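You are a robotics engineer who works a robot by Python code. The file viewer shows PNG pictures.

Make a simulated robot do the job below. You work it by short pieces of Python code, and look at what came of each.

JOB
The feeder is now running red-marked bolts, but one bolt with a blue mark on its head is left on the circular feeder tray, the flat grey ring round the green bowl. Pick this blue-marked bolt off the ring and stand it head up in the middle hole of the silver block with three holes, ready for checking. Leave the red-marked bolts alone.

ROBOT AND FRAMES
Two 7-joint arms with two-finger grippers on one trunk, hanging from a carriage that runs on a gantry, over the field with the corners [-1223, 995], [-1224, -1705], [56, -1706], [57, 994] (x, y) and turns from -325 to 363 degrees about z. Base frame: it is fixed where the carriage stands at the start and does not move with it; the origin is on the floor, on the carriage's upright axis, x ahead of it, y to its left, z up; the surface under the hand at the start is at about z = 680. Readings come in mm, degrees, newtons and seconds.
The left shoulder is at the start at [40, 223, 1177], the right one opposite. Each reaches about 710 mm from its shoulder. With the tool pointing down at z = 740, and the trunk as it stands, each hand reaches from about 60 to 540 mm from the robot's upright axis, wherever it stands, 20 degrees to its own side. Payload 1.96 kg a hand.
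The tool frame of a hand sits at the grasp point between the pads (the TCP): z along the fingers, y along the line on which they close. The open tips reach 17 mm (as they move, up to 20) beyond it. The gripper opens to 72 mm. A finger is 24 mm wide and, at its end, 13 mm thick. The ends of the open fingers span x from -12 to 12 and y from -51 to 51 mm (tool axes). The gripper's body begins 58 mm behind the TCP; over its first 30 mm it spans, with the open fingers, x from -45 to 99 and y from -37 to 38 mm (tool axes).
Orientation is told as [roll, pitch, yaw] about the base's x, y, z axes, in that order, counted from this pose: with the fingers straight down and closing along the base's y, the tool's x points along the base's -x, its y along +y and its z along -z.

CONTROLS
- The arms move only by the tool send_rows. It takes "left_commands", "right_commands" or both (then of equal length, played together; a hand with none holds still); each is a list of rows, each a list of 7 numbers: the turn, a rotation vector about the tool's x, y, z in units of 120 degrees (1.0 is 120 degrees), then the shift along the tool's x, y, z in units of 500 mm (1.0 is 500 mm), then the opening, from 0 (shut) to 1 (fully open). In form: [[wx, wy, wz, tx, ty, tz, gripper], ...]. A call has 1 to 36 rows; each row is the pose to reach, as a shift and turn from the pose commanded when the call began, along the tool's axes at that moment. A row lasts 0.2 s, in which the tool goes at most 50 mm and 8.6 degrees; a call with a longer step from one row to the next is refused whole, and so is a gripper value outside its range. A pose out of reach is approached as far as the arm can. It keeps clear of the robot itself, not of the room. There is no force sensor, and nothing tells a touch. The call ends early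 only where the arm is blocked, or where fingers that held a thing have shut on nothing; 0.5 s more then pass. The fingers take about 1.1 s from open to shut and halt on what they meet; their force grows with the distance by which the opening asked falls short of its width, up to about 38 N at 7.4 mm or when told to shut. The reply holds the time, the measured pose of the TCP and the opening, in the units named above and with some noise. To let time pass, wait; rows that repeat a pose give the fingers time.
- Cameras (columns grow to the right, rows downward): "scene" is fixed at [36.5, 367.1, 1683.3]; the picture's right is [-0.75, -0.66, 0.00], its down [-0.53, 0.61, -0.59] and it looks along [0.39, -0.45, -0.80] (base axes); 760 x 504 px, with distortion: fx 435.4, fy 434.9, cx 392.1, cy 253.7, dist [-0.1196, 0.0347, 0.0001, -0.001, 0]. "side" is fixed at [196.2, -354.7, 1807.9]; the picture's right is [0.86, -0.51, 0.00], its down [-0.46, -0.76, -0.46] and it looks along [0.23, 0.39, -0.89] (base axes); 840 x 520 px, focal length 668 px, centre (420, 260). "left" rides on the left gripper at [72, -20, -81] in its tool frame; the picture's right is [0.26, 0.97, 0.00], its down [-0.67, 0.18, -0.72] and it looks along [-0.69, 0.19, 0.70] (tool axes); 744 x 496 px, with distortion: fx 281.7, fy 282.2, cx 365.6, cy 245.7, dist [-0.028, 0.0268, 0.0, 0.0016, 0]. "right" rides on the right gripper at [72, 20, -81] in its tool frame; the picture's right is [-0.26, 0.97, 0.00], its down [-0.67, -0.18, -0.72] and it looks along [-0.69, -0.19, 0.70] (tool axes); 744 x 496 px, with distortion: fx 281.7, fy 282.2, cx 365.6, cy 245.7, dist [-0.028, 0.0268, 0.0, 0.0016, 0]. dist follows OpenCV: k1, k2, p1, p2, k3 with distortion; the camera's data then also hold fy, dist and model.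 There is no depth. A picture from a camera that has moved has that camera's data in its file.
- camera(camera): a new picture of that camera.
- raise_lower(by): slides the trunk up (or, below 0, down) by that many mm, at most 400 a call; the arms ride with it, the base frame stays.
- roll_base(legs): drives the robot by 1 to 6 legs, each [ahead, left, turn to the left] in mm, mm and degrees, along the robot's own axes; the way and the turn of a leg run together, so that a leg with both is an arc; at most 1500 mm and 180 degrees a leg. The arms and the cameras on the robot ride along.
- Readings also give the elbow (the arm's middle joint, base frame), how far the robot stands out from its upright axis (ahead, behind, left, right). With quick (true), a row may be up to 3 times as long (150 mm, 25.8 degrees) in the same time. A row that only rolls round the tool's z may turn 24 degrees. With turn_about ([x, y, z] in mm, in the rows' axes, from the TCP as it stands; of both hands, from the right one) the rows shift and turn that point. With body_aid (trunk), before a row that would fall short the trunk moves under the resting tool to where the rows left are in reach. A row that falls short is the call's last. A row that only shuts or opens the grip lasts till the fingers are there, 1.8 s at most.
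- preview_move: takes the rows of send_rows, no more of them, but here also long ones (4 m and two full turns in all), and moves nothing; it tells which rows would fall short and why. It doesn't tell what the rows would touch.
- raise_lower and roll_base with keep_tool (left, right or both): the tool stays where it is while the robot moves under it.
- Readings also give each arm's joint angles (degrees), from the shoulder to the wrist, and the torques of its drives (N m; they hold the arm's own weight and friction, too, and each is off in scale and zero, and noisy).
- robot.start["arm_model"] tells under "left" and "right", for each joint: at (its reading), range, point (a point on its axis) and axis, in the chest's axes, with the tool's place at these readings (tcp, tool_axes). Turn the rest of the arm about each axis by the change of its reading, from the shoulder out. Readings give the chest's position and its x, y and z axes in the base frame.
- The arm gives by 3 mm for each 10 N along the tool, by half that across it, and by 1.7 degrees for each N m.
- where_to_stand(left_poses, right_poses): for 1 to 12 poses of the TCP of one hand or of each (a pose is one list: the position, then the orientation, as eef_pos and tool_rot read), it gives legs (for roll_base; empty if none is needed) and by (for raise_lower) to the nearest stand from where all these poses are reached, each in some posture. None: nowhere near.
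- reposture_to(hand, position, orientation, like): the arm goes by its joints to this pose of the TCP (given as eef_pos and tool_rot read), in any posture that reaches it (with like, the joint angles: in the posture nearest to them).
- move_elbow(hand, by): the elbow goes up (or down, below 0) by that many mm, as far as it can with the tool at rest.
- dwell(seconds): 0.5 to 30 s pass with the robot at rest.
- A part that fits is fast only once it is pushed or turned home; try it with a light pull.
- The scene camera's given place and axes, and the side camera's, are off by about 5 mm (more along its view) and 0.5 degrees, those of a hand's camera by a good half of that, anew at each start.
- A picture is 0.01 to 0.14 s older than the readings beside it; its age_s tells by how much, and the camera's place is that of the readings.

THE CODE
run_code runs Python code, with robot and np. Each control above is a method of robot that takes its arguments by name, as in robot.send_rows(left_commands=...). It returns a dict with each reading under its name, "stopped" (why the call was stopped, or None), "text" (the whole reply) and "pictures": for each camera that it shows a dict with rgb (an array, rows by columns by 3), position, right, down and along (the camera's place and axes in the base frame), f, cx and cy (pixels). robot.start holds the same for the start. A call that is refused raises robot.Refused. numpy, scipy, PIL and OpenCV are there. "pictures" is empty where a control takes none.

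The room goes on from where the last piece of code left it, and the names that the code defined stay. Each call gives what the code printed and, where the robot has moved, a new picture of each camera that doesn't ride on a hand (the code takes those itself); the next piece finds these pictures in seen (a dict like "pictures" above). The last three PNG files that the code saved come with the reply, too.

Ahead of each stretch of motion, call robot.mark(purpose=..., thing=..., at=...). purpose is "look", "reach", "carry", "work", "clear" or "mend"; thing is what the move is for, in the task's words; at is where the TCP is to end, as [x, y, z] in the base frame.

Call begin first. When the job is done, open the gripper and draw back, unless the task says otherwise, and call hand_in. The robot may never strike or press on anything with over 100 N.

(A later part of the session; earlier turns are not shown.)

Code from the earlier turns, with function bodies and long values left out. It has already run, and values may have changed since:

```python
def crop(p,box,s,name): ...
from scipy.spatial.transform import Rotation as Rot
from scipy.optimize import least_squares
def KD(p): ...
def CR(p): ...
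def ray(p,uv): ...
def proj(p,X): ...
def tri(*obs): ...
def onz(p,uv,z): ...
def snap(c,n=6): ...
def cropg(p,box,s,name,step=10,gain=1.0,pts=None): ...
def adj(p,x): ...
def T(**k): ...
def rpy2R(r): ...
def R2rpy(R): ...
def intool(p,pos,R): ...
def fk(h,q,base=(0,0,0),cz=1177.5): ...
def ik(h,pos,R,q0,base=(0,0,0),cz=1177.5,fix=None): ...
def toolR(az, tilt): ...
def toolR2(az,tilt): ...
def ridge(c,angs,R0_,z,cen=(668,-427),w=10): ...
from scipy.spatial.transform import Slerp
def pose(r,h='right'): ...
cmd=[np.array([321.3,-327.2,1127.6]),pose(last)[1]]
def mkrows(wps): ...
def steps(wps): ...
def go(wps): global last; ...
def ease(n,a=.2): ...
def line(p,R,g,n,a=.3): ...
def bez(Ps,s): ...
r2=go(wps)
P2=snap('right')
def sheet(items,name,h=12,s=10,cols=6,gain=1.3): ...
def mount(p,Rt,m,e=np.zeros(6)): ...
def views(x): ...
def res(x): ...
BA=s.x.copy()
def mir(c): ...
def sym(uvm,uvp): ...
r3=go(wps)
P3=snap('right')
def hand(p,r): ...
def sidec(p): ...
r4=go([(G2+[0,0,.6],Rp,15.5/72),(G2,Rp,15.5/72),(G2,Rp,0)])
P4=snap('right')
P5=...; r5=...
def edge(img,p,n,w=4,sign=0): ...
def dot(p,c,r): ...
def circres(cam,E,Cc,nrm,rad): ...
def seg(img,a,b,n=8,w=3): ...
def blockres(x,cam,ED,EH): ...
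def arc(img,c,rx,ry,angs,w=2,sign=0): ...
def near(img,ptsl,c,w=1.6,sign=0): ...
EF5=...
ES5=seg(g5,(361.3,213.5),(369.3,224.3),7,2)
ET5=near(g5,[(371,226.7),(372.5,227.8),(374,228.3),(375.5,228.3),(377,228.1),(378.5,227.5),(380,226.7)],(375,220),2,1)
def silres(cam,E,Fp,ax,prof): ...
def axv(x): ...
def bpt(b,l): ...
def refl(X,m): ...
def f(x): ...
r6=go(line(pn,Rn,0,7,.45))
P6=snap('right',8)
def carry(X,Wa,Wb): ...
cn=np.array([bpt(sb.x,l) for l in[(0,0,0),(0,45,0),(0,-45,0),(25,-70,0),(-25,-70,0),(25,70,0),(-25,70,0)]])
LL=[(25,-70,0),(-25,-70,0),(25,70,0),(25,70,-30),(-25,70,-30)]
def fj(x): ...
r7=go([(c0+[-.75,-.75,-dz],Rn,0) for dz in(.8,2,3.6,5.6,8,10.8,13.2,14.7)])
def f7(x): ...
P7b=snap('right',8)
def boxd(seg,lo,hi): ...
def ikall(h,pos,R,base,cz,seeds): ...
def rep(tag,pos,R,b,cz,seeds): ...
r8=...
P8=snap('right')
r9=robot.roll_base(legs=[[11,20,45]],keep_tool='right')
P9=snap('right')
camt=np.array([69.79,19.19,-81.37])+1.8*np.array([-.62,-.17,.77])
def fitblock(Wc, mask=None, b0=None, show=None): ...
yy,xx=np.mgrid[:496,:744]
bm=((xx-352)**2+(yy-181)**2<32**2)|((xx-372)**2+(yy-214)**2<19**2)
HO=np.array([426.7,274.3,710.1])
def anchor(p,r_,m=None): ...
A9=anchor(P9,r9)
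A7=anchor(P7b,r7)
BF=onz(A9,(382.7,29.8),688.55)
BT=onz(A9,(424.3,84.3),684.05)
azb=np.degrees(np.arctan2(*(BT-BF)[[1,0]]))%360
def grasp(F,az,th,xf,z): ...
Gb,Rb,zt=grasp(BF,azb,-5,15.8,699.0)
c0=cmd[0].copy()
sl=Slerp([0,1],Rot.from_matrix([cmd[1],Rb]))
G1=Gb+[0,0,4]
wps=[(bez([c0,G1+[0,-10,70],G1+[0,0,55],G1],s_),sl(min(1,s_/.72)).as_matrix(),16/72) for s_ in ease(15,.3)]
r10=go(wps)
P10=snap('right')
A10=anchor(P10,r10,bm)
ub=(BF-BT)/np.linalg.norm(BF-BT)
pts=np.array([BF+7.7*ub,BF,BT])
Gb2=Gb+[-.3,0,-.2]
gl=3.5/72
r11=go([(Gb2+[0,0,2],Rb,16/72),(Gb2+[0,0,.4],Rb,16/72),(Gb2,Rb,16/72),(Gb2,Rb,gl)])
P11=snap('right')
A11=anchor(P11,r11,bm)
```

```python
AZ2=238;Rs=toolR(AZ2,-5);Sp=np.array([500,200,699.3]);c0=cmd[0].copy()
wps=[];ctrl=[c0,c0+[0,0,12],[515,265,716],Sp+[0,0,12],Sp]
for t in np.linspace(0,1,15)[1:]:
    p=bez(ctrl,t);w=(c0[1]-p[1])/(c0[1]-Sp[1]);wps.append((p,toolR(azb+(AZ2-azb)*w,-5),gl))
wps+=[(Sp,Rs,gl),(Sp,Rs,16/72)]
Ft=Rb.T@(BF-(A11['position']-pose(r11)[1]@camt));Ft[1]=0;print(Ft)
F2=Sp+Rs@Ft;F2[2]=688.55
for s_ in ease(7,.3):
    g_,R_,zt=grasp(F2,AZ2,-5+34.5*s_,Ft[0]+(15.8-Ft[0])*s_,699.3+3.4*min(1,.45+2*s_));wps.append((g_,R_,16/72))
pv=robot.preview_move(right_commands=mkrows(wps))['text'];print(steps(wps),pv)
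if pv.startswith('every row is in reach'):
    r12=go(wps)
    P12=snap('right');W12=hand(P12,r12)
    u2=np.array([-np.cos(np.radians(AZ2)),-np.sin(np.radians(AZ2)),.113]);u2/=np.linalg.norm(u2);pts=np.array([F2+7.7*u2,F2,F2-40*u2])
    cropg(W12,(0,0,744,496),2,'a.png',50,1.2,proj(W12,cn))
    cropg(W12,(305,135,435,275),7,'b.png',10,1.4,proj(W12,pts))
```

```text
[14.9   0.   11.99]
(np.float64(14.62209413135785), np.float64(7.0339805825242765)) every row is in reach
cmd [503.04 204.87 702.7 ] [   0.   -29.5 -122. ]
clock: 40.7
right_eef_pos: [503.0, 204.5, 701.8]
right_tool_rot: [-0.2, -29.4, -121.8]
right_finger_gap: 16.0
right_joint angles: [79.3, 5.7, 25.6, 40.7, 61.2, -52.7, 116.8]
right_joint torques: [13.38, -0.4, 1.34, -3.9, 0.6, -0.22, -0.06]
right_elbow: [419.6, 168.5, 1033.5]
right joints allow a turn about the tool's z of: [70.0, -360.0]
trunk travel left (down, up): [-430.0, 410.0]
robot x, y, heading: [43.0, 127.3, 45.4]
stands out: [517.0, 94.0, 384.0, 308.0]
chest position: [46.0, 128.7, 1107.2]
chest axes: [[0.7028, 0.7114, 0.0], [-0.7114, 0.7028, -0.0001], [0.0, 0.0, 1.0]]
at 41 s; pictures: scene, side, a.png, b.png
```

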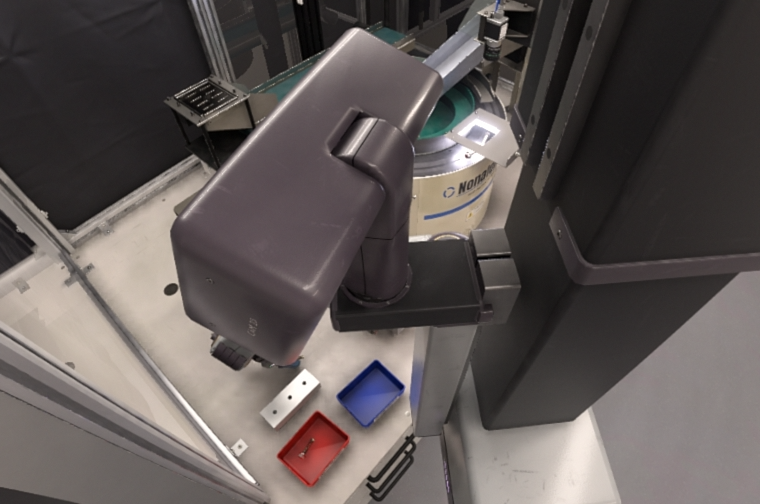

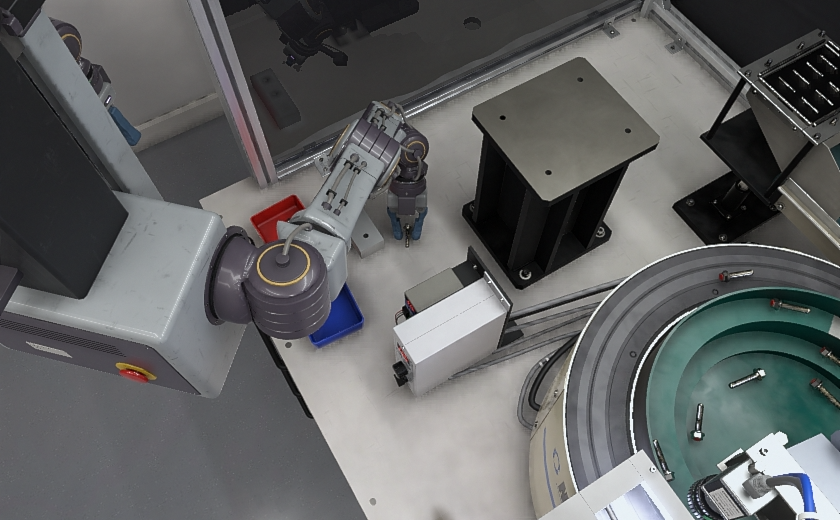

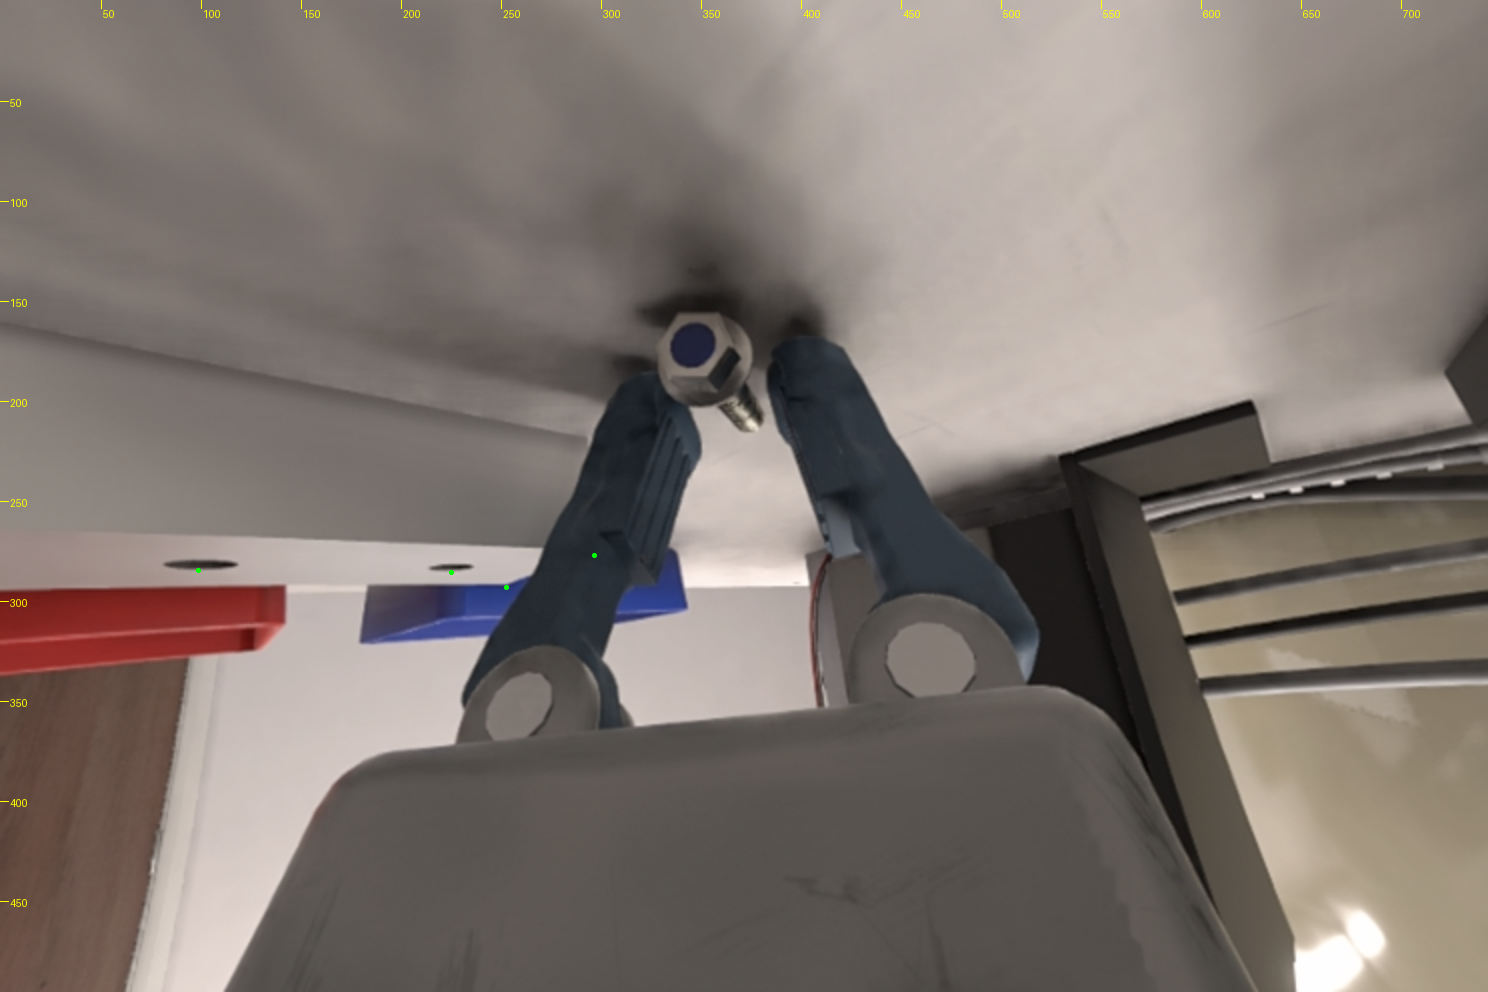

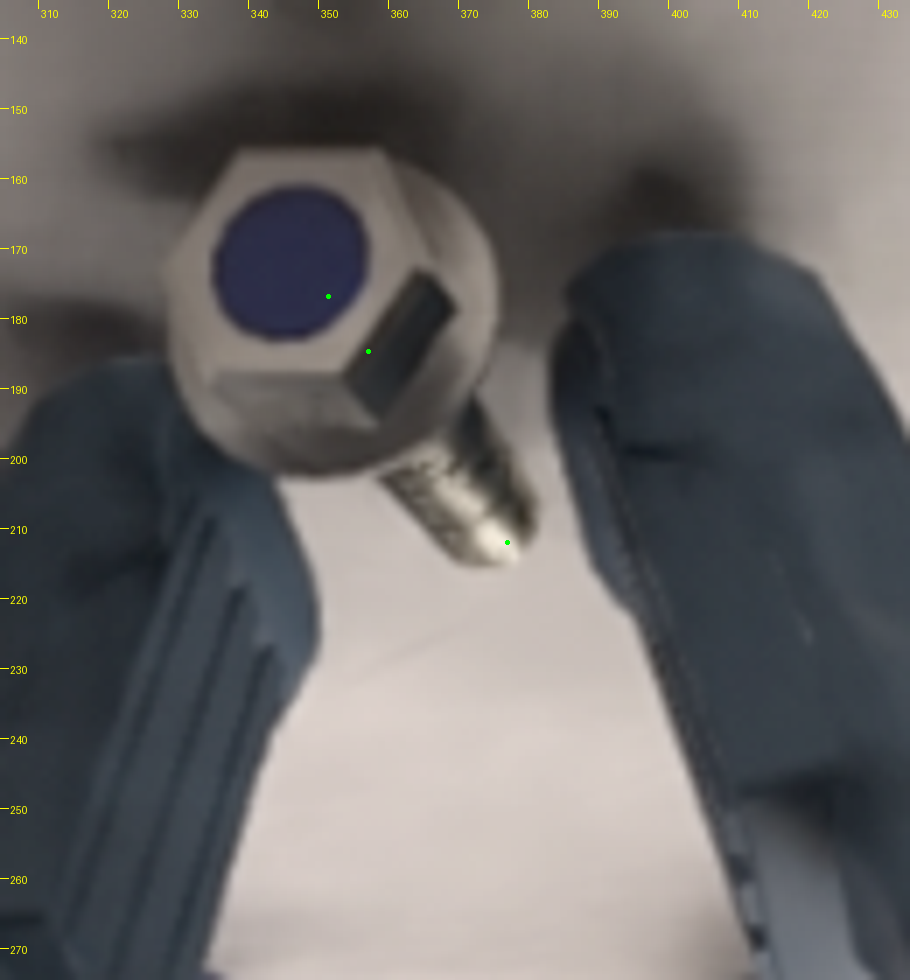

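```python
CT=intool(hand(P2,r2),*pose(r2));CT['position']=camt.copy()
Ms=[pose(r_)[1].T@CR(hand(p,r_)) for p,r_ in[(P2,r2),(P3,r3),(P4,r4),(P5,r5),(P6,r6),(P8,r8),(P9,r9),(P10,r10),(P12,r12)]]
M=Rot.from_matrix(Ms).mean().as_matrix();CT['right'],CT['down'],CT['along']=M.T
def upv(al,ps): return np.array([np.sin(np.radians(al)),np.radians(ps),-np.cos(np.radians(al))])/np.hypot(1,np.radians(ps))
def fitbolt(p,dc,EF,ES,ET,x0):
    E=dot(p,dc,11)
    def f(x):
        ax=upv(*x[3:5]);Fp=x[:3]
        return np.r_[circres(CT,E,Fp+7.7*ax,ax,3.95),silres(CT,EF,Fp,ax,[(0,8.46),(-1,8.46)]),silres(CT,ES,Fp,ax,[(s,3.87) for s in np.linspace(5,39,35)]),silres(CT,ET,Fp,ax,[(39.1,3.87),(40,3.0)])]
    s_=least_squares(f,x0,loss='soft_l1',f_scale=.1);x=s_.x;ax=upv(*x[3:5])
    print('F',x[:3],'alpha,psi',x[3:],'tip',x[:3]-40*ax,'x at z=9.8:',round(x[0]-(9.8-x[2])*np.tan(np.radians(x[3])),2),'rms',round(s_.fun.std(),3));return x
X5=fitbolt(P5,(346,171.7),EF5,ES5,ET5,[15,0,6,63,0])
g=P12['rgb'].mean(2)
EF=near(g,[(364,158.5),(369,162),(373,167.5),(375.5,175),(375.3,183),(372.5,190),(365,197.5),(356,202),(350,203),(344,202)],(352,179))
ES=np.r_[seg(g,(360.5,204),(368,212.5),5,1.6),seg(g,(374,194),(380,205),5,1.6)]
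ET=near(g,[(370,214.3),(372,215.3),(374,215.4),(379.5,213),(381.3,209.5)],(374,208))
X12=fitbolt(P12,(346,172),EF,ES,ET,[15,0,8,54,0])
R12=pose(r12)[1];print('TCP z from bolt',688.55-(R12@X12[:3])[2],'bolt dir',R12@upv(*X12[3:]))
```

```text
F [15.43 -0.59  6.32] alpha,psi [62.37 -0.89] tip [-20.01   0.04  24.87] x at z=9.8: 8.78 rms 0.061
F [15.33 -0.88  8.29] alpha,psi [54.58 -0.79] tip [-17.26  -0.33  31.47] x at z=9.8: 13.21 rms 0.112
TCP z from bolt 703.2938840085847 bolt dir [0.51 0.85 0.1 ]
at 41 s; pictures: none, as the robot has not moved
```

```python
c0=cmd[0].copy();Rg=cmd[1].copy();G3=c0+[-.35,-.15,-4.1]
r13=go([(c0+(G3-c0)*.5,Rg,16/72),(c0+(G3-c0)*.85,Rg,16/72),(G3,Rg,16/72),(G3,Rg,0)])
P13=snap('right');q=dict(CT);q['rgb']=P13['rgb']
cropg(q,(315,145,405,235),11,'b.png',5,1.5)
```

```text
cmd [502.69 204.72 698.6 ] [   0.   -29.5 -122. ]
clock: 46.6
right_eef_pos: [503.5, 203.7, 699.7]
right_tool_rot: [0.1, -29.6, -122.3]
right_finger_gap: 8.0
right_joint angles: [78.4, 5.1, 24.4, 39.3, 60.5, -53.8, 117.2]
right_joint torques: [12.68, -0.3, 1.82, -3.39, 0.43, -0.21, -0.08]
right_elbow: [414.5, 170.4, 1027.3]
right joints allow a turn about the tool's z of: [70.0, -360.0]
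trunk travel left (down, up): [-430.0, 410.0]
robot x, y, heading: [43.0, 127.3, 45.4]
stands out: [517.0, 94.0, 384.0, 309.0]
chest position: [46.4, 128.7, 1107.2]
chest axes: [[0.7028, 0.7114, 0.0002], [-0.7114, 0.7028, -0.0003], [-0.0003, 0.0, 1.0]]
at 47 s; pictures: scene, side, b.png
```

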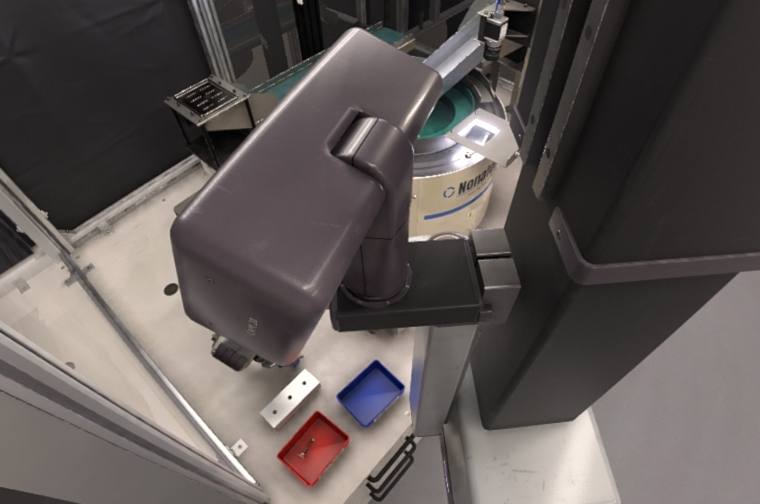

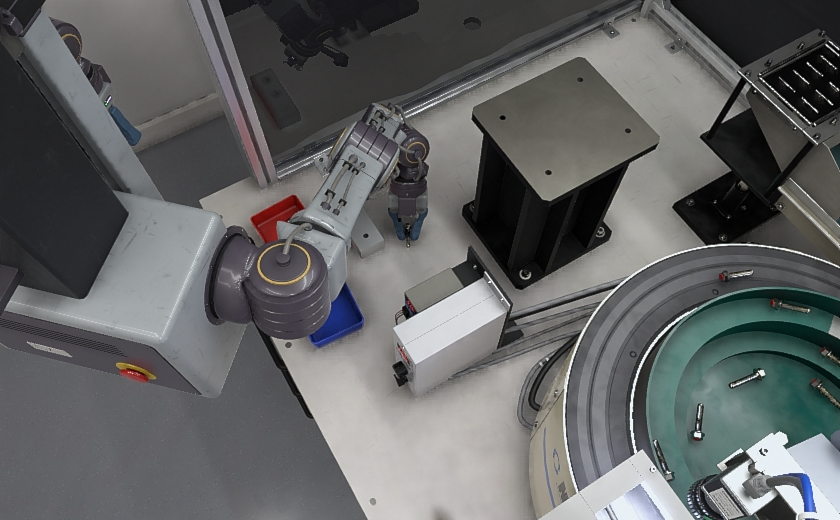

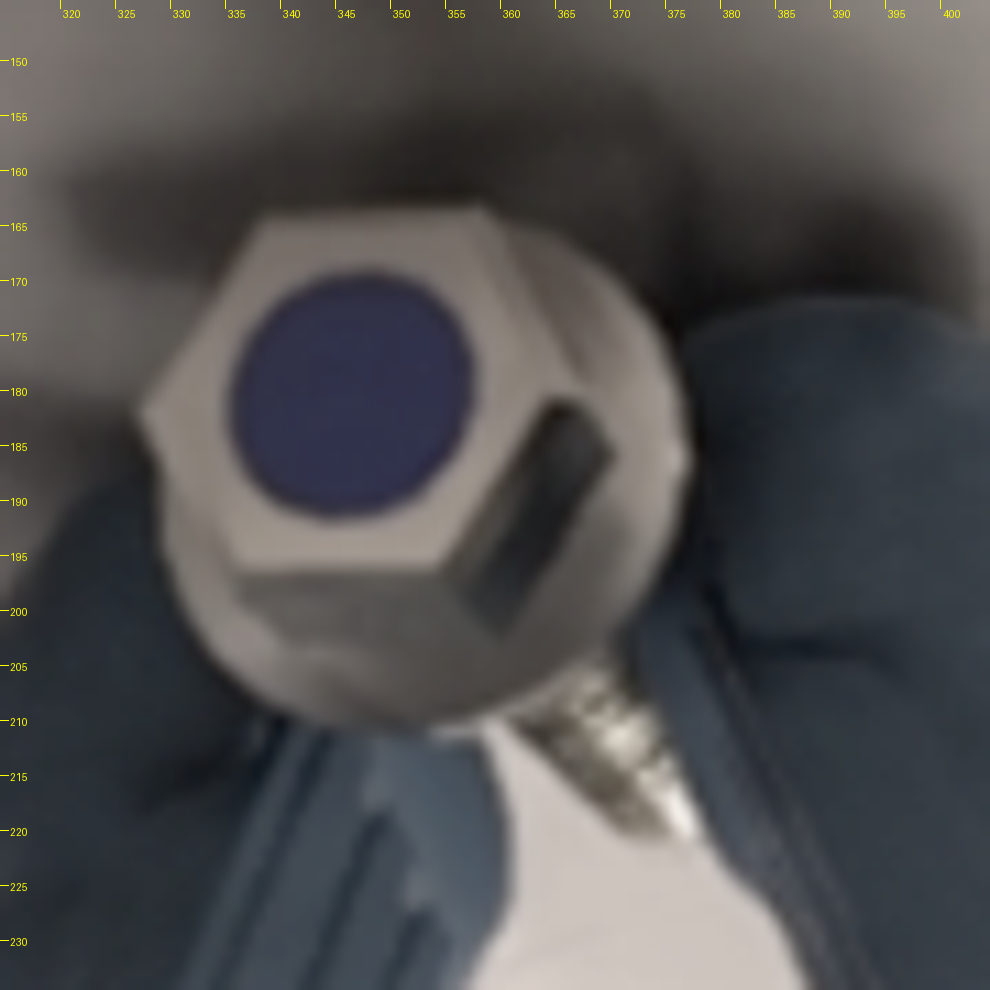

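```python
b=(46,128.7,45.35)
for cz_ in(1107,1200,1250):
    print(cz_)
    for az,al in[(45,55),(52,55),(58,55),(64,55),(52,62),(58,62)]:
        Rq=toolR2(az,al);rep(f'place{az},{al}',np.array([426.8,274.6,738])-Rq@[7.7,0,9.8],Rq,b,cz_,[[70,10,j,100,-30,60,100] for j in(5,18,30)])
```

```text
1107
   place45,55 [ 83.  17.  14. 114. -47.  79. 113.] elb [ 456.  125. 1051.] j5 [366. 124. 866.] box 85
   place45,55 [ 76.  22.  18. 112. -67.  77.  89.] elb [ 458.  104. 1023.] j5 [356. 108. 845.] box 68
   place45,55 [ 67.  29.  30. 111. -75.  71.  69.] elb [460.  66. 994.] j5 [339. 100. 830.] box 48
   place52,55 [ 85.  11.   4. 114. -58.  74. 110.] elb [ 446.  146. 1059.] j5 [380. 113. 866.] box 73
   place52,55 [ 77.  26.  17. 113. -67.  67.  84.] elb [ 467.   86. 1026.] j5 [366.  93. 846.] box 52
   place52,55 [ 69.  35.  30. 113. -65.  62.  72.] elb [ 470.   44. 1005.] j5 [355.  87. 840.] box 36
   place58,55 [ 83.  18.   5. 113. -67.  65.  94.] elb [ 459.  119. 1048.] j5 [387.  92. 857.] box 52
   place58,55 [ 78.  29.  16. 113. -64.  59.  82.] elb [ 473.   73. 1033.] j5 [378.  84. 851.] box 42
   place58,55 [ 71.  39.  30. 114. -59.  54.  73.] elb [ 476.   28. 1014.] j5 [368.  79. 846.] box 28
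   place64,55 [ 83.  22.   5. 112. -66.  56.  90.] elb [ 467.  103. 1051.] j5 [397.  82. 859.] box 42
   place64,55 [ 79.  34.  18. 113. -59.  50.  80.] elb [ 480.   52. 1038.] j5 [388.  75. 855.] box 32
   place64,55 [ 72.  43.  30. 114. -53.  46.  73.] elb [ 480.   14. 1023.] j5 [382.  72. 852.] box 21
   place52,62 [ 89.  -4.   5. 114.   2.  87. 176.] elb [ 400.  200. 1076.] j5 [347. 165. 880.] box 120
   place52,62 [ 85.  -1.  17. 112.  47.  88. 208.] elb [ 405.  192. 1058.] j5 [315. 185. 872.] box 120
   place52,62 [ 83.  -0.  20. 110.  59.  88. 217.] elb [ 404.  190. 1049.] j5 [307. 189. 867.] box 121
   place58,62 [ 87. -12.   5. 113.  39.  87. 214.] elb [ 370.  220. 1064.] j5 [320. 176. 870.] box 105
   place58,62 [ 68.  28.  18. 107. -83.  56.  67.] elb [460.  69. 996.] j5 [361.  68. 816.] box 29
   place58,62 [ 63.  36.  30. 108. -76.  50.  62.] elb [463.  32. 986.] j5 [352.  66. 816.] box 14
1200
   place45,55 [ 72.   5.  15.  93.   1.  75. 165.] elb [ 412.  160. 1095.] j5 [347. 169. 900.] box 136
   place45,55 [ 67.  14.  18.  91. -30.  73. 130.] elb [ 428.  124. 1077.] j5 [360. 135. 883.] box 98
   place45,55 [ 58.  23.  30.  88. -50.  66. 100.] elb [ 432.   78. 1049.] j5 [351. 110. 862.] box 69
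   place52,55 [ 71.   6.   6.  92. -32.  71. 138.] elb [ 417.  151. 1090.] j5 [373. 134. 890.] box 95
   place52,55 [ 64.  18.  18.  89. -49.  64. 108.] elb [ 434.  101. 1066.] j5 [370. 106. 870.] box 67
   place52,55 [ 57.  26.  30.  88. -53.  58.  93.] elb [ 437.   64. 1049.] j5 [360.  94. 861.] box 52
   place58,55 [ 68.  12.   6.  89. -50.  63. 117.] elb [ 427.  127. 1078.] j5 [387. 107. 878.] box 67
   place58,55 [ 63.  21.  18.  88. -54.  56. 101.] elb [ 439.   88. 1065.] j5 [380.  92. 868.] box 52
   place58,55 [ 57.  28.  30.  88. -53.  50.  89.] elb [ 442.   54. 1052.] j5 [371.  84. 862.] box 41
   place64,55 [ 67.  14.   5.  87. -56.  56. 109.] elb [ 433.  116. 1076.] j5 [399.  94. 874.] box 54
   place64,55 [ 63.  24.  18.  87. -55.  48.  96.] elb [ 445.   77. 1066.] j5 [391.  82. 868.] box 42
   place64,55 [ 58.  31.  30.  88. -53.  42.  87.] elb [ 447.   45. 1057.] j5 [382.  76. 864.] box 33
   place52,62 [ 62.   8.   5.  82. -58.  74. 115.] elb [ 407.  129. 1052.] j5 [370. 104. 851.] box 66
   place52,62 [ 55.  17.  18.  79. -66.  64.  96.] elb [ 416.   89. 1035.] j5 [359.  87. 837.] box 50
   place52,62 [ 50.  23.  30.  79. -67.  56.  85.] elb [ 417.   59. 1023.] j5 [348.  80. 831.] box 39
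   place58,62 [ 60.  11.   5.  80. -66.  65. 105.] elb [ 413.  113. 1047.] j5 [382.  87. 845.] box 47
   place58,62 [ 55.  20.  18.  79. -67.  56.  92.] elb [ 422.   79. 1037.] j5 [370.  76. 837.] box 37
   place58,62 [ 50.  26.  30.  80. -66.  48.  83.] elb [ 424.   50. 1028.] j5 [360.  70. 834.] box 27
1250
   place45,55 [ 62.  -4.  10.  76.  16.  69. 186.] elb [ 368.  172. 1105.] j5 [325. 182. 904.] box 142
   place45,55 [ 58.   9.  19.  76. -20.  68. 142.] elb [ 401.  124. 1092.] j5 [352. 143. 893.] box 109
   place45,55 [ 51.  17.  29.  73. -38.  63. 116.] elb [ 405.   87. 1073.] j5 [350. 119. 877.] box 83
   place52,55 [ 62.   2.   5.  77. -17.  68. 155.] elb [ 389.  152. 1103.] j5 [361. 146. 899.] box 110
   place52,55 [ 56.  13.  18.  73. -38.  61. 122.] elb [ 407.  104. 1084.] j5 [367. 114. 883.] box 77
   place52,55 [ 50.  20.  30.  72. -45.  54. 106.] elb [ 410.   72. 1070.] j5 [360. 100. 873.] box 62
   place58,55 [ 59.   7.   5.  73. -37.  62. 133.] elb [ 400.  128. 1094.] j5 [381. 117. 890.] box 78
   place58,55 [ 54.  16.  18.  72. -45.  54. 114.] elb [ 412.   91. 1081.] j5 [378.  99. 879.] box 59
   place58,55 [ 49.  22.  30.  71. -48.  47. 101.] elb [ 414.   63. 1071.] j5 [370.  89. 872.] box 49
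   place64,55 [ 58.   9.   3.  71. -46.  55. 124.] elb [ 405.  118. 1091.] j5 [396. 103. 886.] box 63
   place64,55 [ 54.  18.  18.  70. -49.  46. 108.] elb [ 416.   82. 1081.] j5 [389.  88. 877.] box 48
   place64,55 [ 49.  24.  30.  70. -49.  40.  97.] elb [ 418.   55. 1073.] j5 [381.  80. 872.] box 39
   place52,62 [ 54.   4.   6.  68. -36.  71. 138.] elb [ 382.  127. 1075.] j5 [362. 120. 871.] box 83
   place52,62 [ 48.  12.  18.  63. -51.  62. 114.] elb [ 388.   89. 1058.] j5 [359.  97. 854.] box 60
   place52,62 [ 42.  17.  30.  61. -56.  53. 101.] elb [ 386.   64. 1047.] j5 [349.  86. 846.] box 50
   place58,62 [ 52.   7.   4.  64. -48.  64. 126.] elb [ 386.  112. 1069.] j5 [378. 100. 863.] box 60
   place58,62 [ 47.  15.  18.  61. -56.  54. 108.] elb [ 391.   79. 1057.] j5 [370.  83. 852.] box 44
   place58,62 [ 42.  19.  30.  60. -58.  46.  98.] elb [ 391.   56. 1048.] j5 [361.  75. 846.] box 37
at 47 s; pictures: none, as the robot has not moved
```

```python
A=np.array([436,270,770.]);RA_=toolR(236,-42);c0=cmd[0].copy()
wps=[]
for s_ in ease(16,.3):
    w=np.clip((s_-.08)/.92,0,1);wps.append((bez([c0,c0+[0,0,60],A+[25,-25,0],A],s_),toolR(238-2*w,29.5-71.5*w),0))
pv=robot.preview_move(right_commands=mkrows(wps))['text'];print(steps(wps),pv)
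if pv.startswith('every row is in reach'):
    robot.mark(purpose='carry',thing='blue-marked bolt',at=[417,266,730])
    r14=go(wps);P14=snap('right');print(dot(P14,(346.5,180),11).mean(0),dot(P13,(346.5,180),11).mean(0))
    if not r14['stopped'] and r14['right_finger_gap']>7:
        r15=robot.roll_base(legs=[[-7,-12.5,-40]],keep_tool='right');print(r15['text'])
        P15=snap('right',8);W15=hand(P15,r15);print(dot(P15,(346.5,180),11).mean(0))
        cropg(W15,(0,0,744,496),2,'a.png',50,1.2,proj(W15,cn));cropg(W15,(315,145,405,235),11,'b.png',5,1.2)
```

```text
(np.float64(11.85746734876368), np.float64(6.9366024656018785)) every row is in reach
cmd [436. 270. 770.] [   0.   42. -124.]
clock: 50.3
right_eef_pos: [437.6, 270.3, 770.0]
right_tool_rot: [0.0, 41.9, -124.3]
right_finger_gap: 8.0
right_joint angles: [86.9, 48.7, 46.4, 122.9, 9.6, 54.3, 118.2]
right_joint torques: [8.76, -0.17, 5.15, 0.86, -1.03, 0.44, -0.13]
right_elbow: [489.4, 6.9, 1079.9]
right joints allow a turn about the tool's z of: [70.0, -360.0]
trunk travel left (down, up): [-430.0, 410.0]
robot x, y, heading: [43.0, 127.3, 45.4]
stands out: [399.0, 94.0, 385.0, 476.0]
chest position: [46.0, 128.8, 1106.8]
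chest axes: [[0.7028, 0.7114, 0.0], [-0.7114, 0.7028, 0.0], [0.0, -0.0001, 1.0]]
[346.68 179.98] [346.55 180.29]
clock: 56.4
left_eef_pos: [300.4, 302.1, 1004.5]
left_tool_rot: [-0.1, -0.1, 4.7]
left_finger_gap: 71.8
left_joint angles: [165.7, 24.5, 37.6, 136.7, 37.7, -39.8, 9.0]
left_joint torques: [10.31, -0.1, 3.08, -3.35, 0.17, -0.2, -0.19]
left_elbow: [143.0, 442.5, 1339.0]
right_eef_pos: [437.7, 265.4, 769.9]
right_tool_rot: [0.2, 41.9, -124.6]
right_finger_gap: 8.0
right_joint angles: [81.1, -1.6, 61.7, 81.6, 23.0, 25.7, 112.9]
right_joint torques: [11.78, -1.57, 6.54, -1.06, -1.19, 0.24, -0.1]
right_elbow: [352.5, -49.9, 1053.6]
trunk travel left (down, up): [-430.0, 410.0]
robot x, y, heading: [48.5, 115.3, 4.6]
stands out: [438.0, 94.0, 385.0, 283.0]
chest position: [45.5, 115.3, 1106.5]
chest axes: [[0.9967, 0.0818, 0.0], [-0.0818, 0.9967, 0.0001], [0.0, -0.0001, 1.0]]
[346.69 179.97]
at 56 s; pictures: scene, side, a.png, b.png
```

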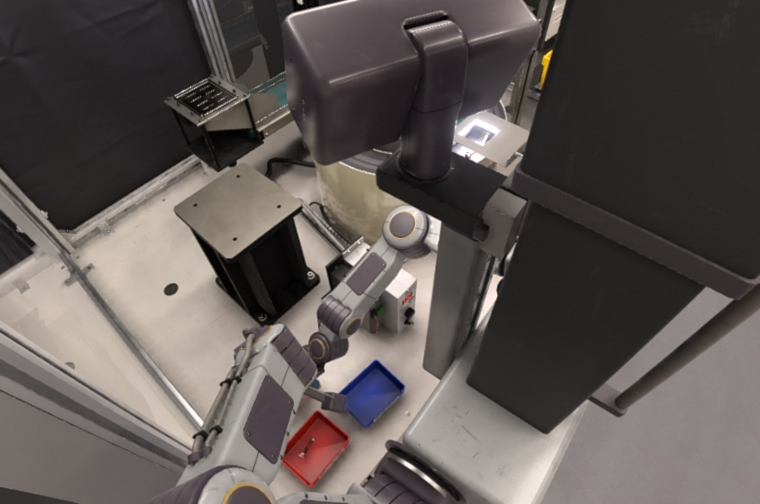

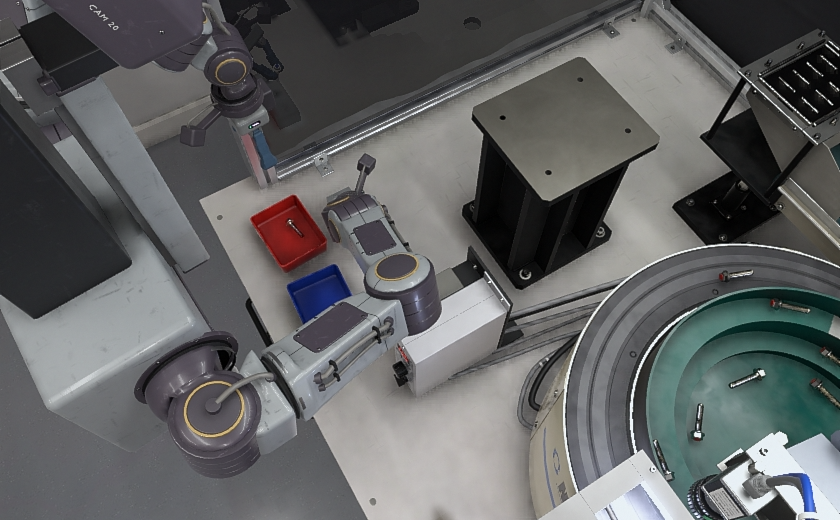

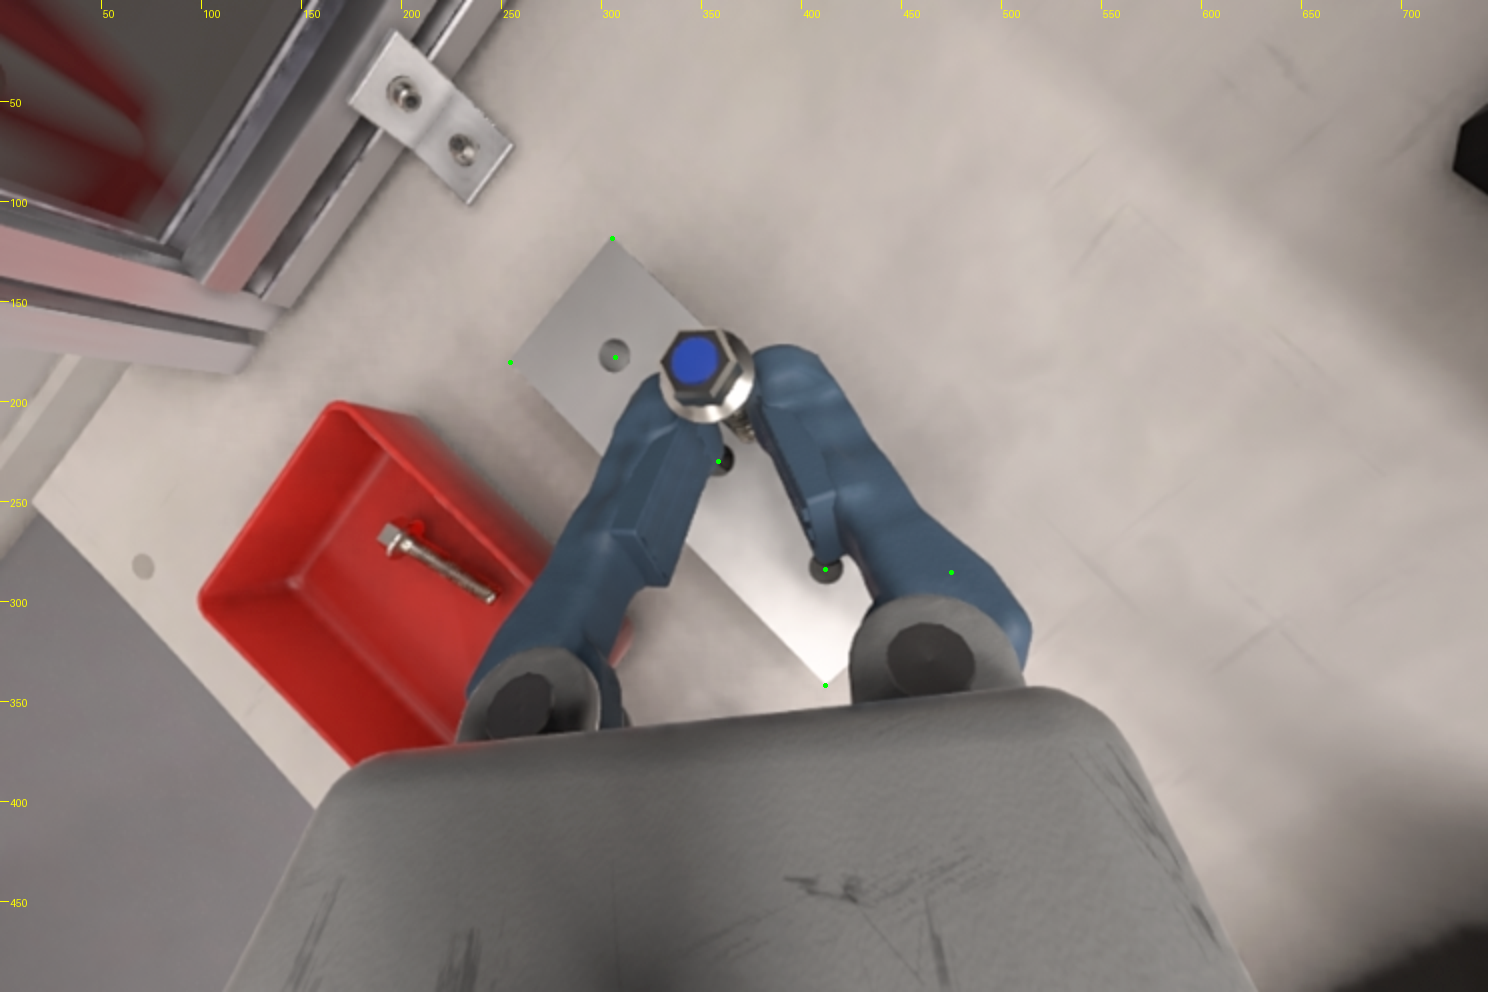

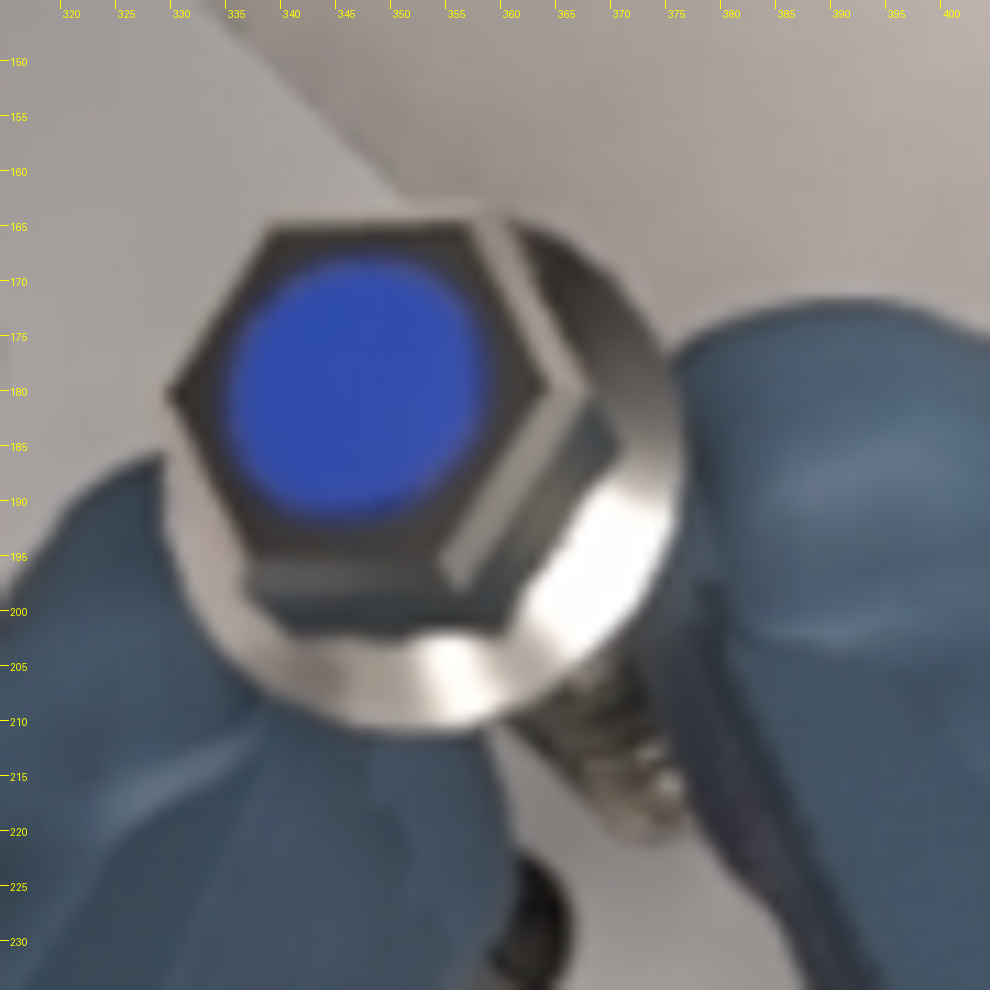

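```python
def boltedges(p):
    g=p['rgb'].mean(2)
    EF=near(g,[(364,165.7),(367,167.2),(370,169.5),(373,173),(376.5,186),(375.8,192),(373,198.5),(368,204.7),(362,208.7),(356,210.8),(350,211.2),(344,210),(338,207),(333,202),(330,195)],(353,187),1.4)
    ES=seg(g,(362,211.7),(369,218.5),6,1.6)
    ET=near(g,[(371,220.2),(372.5,221),(374,221.3),(375.5,221.1)],(374,214),1.6,1)
    return EF,ES,ET
X15=fitbolt(P15,(346.5,180),*boltedges(P15),[14,0,5,54,0]);X14=fitbolt(P14,(346.5,180),*boltedges(P14),[14,0,5,54,0])
bm=((xx-352)**2+(yy-187)**2<32**2)|((xx-372)**2+(yy-212)**2<15**2)
A15=anchor(P15,r15,bm);print('tcp',A15['position']-pose(r15)[1]@camt)
b=(45.5,115.3,4.7)
for az,al in[(36,62),(36,55),(42,55)]:
    Rq=toolR2(az,al);rep(f'place{az},{al}',np.array([426.8,274.6,731])-Rq@[7.7,0,9.8],Rq,b,1106.5,[[70,-10,j,80,-10,50,110] for j in(38,46,54,62)])
L15=mount(snap('left'),pose(r15,'left')[1],BA[12:18]);print(proj(L15,HO));cropg(L15,(0,0,744,496),2,'a.png',50,1.2,proj(L15,HO))
```

```text
F [14.9  -0.54  4.18] alpha,psi [54.34 -0.91] tip [-17.6    0.09  27.49] x at z=9.8: 7.06 rms 0.061
F [14.97 -0.55  4.1 ] alpha,psi [53.97 -0.75] tip [-17.38  -0.02  27.63] x at z=9.8: 7.14 rms 0.04
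anchor [427.   275.01 710.3   -0.16   5.06   0.09] 0.03 71
tcp [439.24 265.55 769.81]
   place36,62 [ 73. -14.  39.  78.  -4.  59. 126.] elb [ 328.   -4. 1013.] j5 [309. 130. 858.] box 87
   place36,62 [ 66.  -8.  46.  77. -15.  57. 107.] elb [324. -29. 986.] j5 [306. 117. 843.] box 72
   place36,62 [ 59.  -4.  54.  77. -23.  54.  90.] elb [313. -47. 960.] j5 [298. 111. 829.] box 55
   place36,62 [ 53.  -1.  61.  76. -28.  51.  76.] elb [299. -59. 938.] j5 [288. 109. 819.] box 54
   place36,55 [ 80. -19.  40.  79.  16.  52. 147.] elb [ 328.   15. 1043.] j5 [313. 154. 892.] box 114
   place36,55 [ 74. -11.  48.  79.   9.  54. 129.] elb [ 333.  -13. 1018.] j5 [317. 141. 882.] box 92
   place36,55 [ 68.  -6.  54.  80.   3.  55. 114.] elb [330. -33. 995.] j5 [317. 130. 872.] box 79
   place36,55 [61. -2. 62. 80. -5. 54. 97.] elb [320. -53. 968.] j5 [312. 121. 858.] box 61
   place42,55 [ 79. -13.  40.  81.   4.  49. 131.] elb [ 337.   -7. 1037.] j5 [325. 130. 884.] box 90
   place42,55 [ 73.  -7.  48.  81.  -0.  49. 116.] elb [ 338.  -32. 1013.] j5 [326. 120. 875.] box 75
   place42,55 [ 68.  -3.  53.  81.  -3.  49. 106.] elb [334. -46. 996.] j5 [324. 115. 868.] box 69
   place42,55 [61.  1. 62. 81. -6. 48. 92.] elb [323. -65. 969.] j5 [319. 108. 857.] box 53
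[[314.13 145.25]]
at 56 s; pictures: a.png
```

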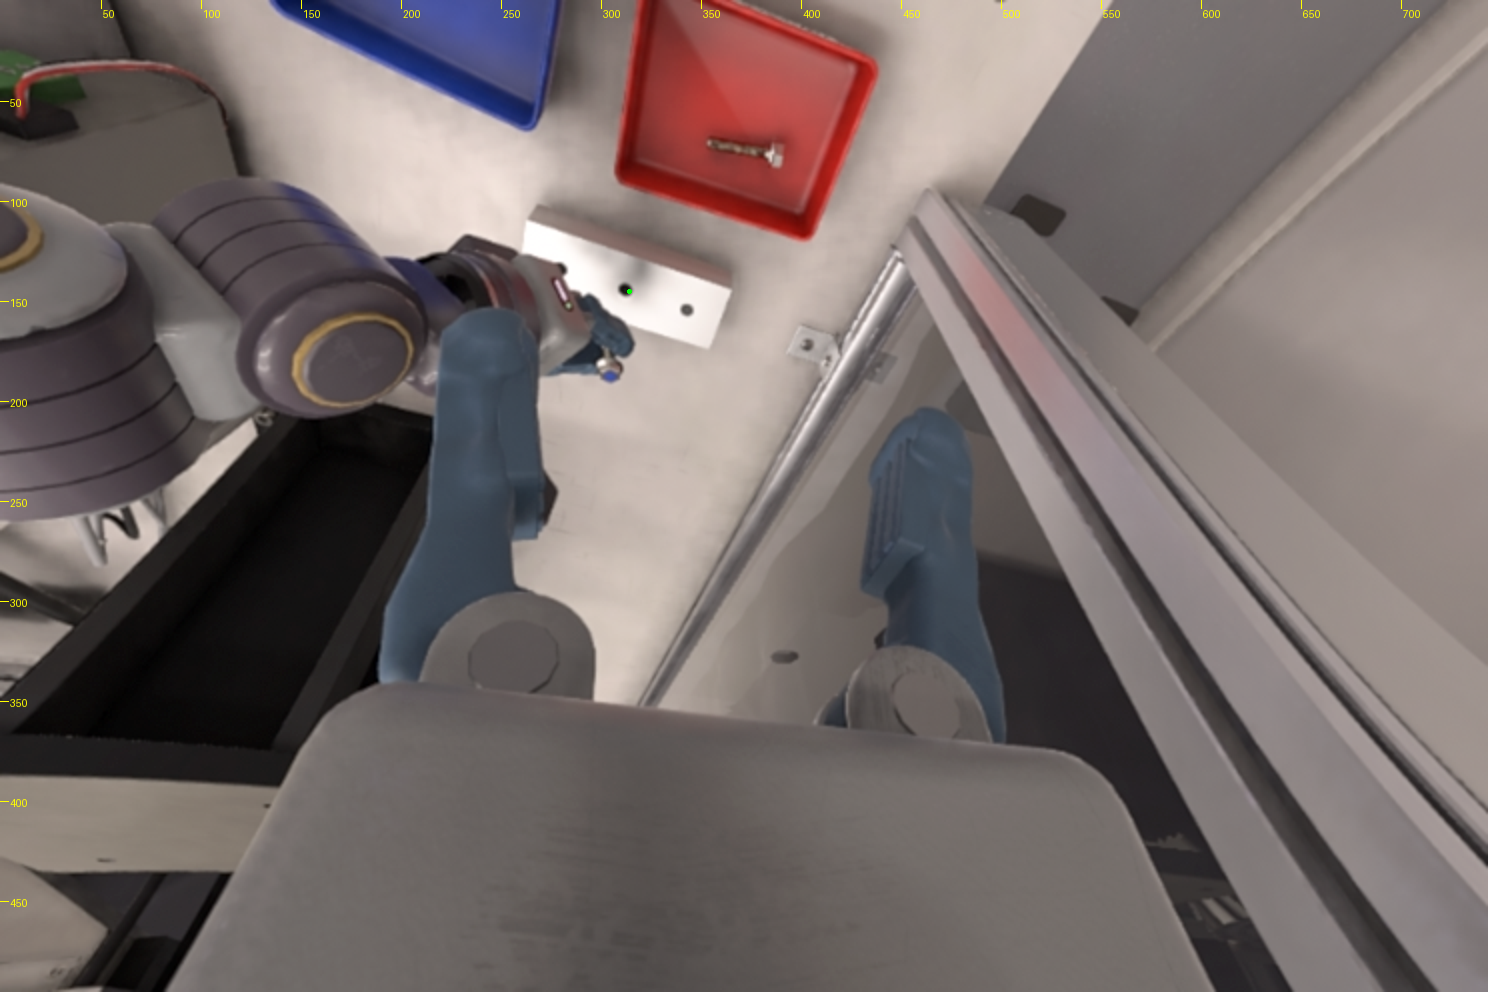

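```python
XBt=(X15+X14)/2;axt=upv(*XBt[3:]);tipt=XBt[:3]-40*axt
def placeR(az,beta):
    R_=toolR2(az,XBt[3]);R_=Rot.from_rotvec(np.cross(R_@axt,[0,0,1])).as_matrix()@R_
    fw=np.array([np.cos(np.radians(az)),np.sin(np.radians(az)),0])
    return Rot.from_rotvec(np.radians(beta)*np.cross(fw,[0,0,1])).as_matrix()@R_
PAZ=36;Re=placeR(PAZ,8);print(Re@axt)
R15=pose(r15)[1];cmd[:]=[(A15['position']-R15@camt)*.7+pose(r15)[0]*.3,R15]
t0=cmd[0]+cmd[1]@tipt;t1=HO+[-.4,-.3,3.2];print(t0)
sl=Slerp([0,1],Rot.from_matrix([cmd[1],Re]));wps=[]
for s_ in ease(11,.4):
    R_=sl(min(1,s_/.9)).as_matrix();wps.append((bez([t0,t1+[0,0,18],t1],s_)-R_@tipt,R_,0))
def status(r_,tag):
    p=snap('right',8);A_=anchor(p,r_,bm);Rt=CR(A_)@CR(CT).T;tp=A_['position']+Rt@(tipt-camt)
    print('dot shift',dot(p,(346.5,180),11).mean(0)-[346.69,179.97],'tip-hole',tp-HO,'cmd tip-hole',cmd[0]+cmd[1]@tipt-HO,'axis',np.degrees((Rt@axt)[:2]))
    pp=fk('right',r_['right_joint angles'],b,1106.5)[2];sg=np.r_[np.linspace(pp[3],pp[4],20),np.linspace(pp[4],pp[5],5)];print('box',boxd(sg,[345,-85,680],[525,-15,875]),boxd(sg,[385,-15,680],[525,40,865]))
    ring=[HO+[5*np.cos(t),5*np.sin(t),0] for t in np.arange(0,6.28,.3)]
    cropg(A_,(350,195,400,245),18,'b.png',5,1.6,proj(A_,ring))
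    a=np.clip((A_['rgb'].astype(float)-35)*4,0,255).astype(np.uint8);mm=[HO[1]+180.8,.003,0]
    cropg(dict(rgb=a),(0,0,165,135),7,'a.png',10,1,proj(A_,refl([bpt(np.r_[HO,-.17],l) for l in LL]+[HO,tp],mm)))
    Lc=snap('left',8);cropg(Lc,(280,110,350,180),13,'c.png',5,1.2)
    return A_,tp,Lc
pv=robot.preview_move(right_commands=mkrows(wps))['text'];print(steps(wps),pv)
if pv.startswith('every row is in reach'):
    r16=go(wps);A16,tp16,L16=status(r16,16)
```

```text
[-0.11 -0.08  0.99]
[441.95 269.87 737.64]
(np.float64(5.995412342354632), np.float64(4.671938921408415)) every row is in reach
cmd [413.43 264.15 741.64] [  -1.76   62.14 -145.44]
clock: 58.9
right_eef_pos: [415.2, 265.8, 742.3]
right_tool_rot: [-1.8, 62.4, -145.5]
right_finger_gap: 8.0
right_joint angles: [70.6, -8.1, 44.4, 81.9, -12.7, 59.2, 112.1]
right_joint torques: [9.44, -2.89, 5.37, -0.62, -1.37, 0.44, -0.13]
right_elbow: [332.2, -24.7, 1003.6]
right joints allow a turn about the tool's z of: [170.0, -320.0]
trunk travel left (down, up): [-430.0, 410.0]
robot x, y, heading: [48.5, 115.3, 4.6]
stands out: [407.0, 94.0, 384.0, 280.0]
chest position: [45.4, 115.2, 1106.5]
chest axes: [[0.9966, 0.0819, 0.0], [-0.0819, 0.9966, 0.0], [0.0, 0.0, 1.0]]
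anchor [428.9  274.63 710.63  -0.16   5.02   0.07] 0.04 89
dot shift [ 0.05 -0.13] tip-hole [0.34 0.26 3.56] cmd tip-hole [-0.4 -0.3  3.2] axis [-6.6  -4.74]
box 83.94595270242166 84.77035969574777
at 59 s; pictures: scene, side, b.png, a.png, c.png
```

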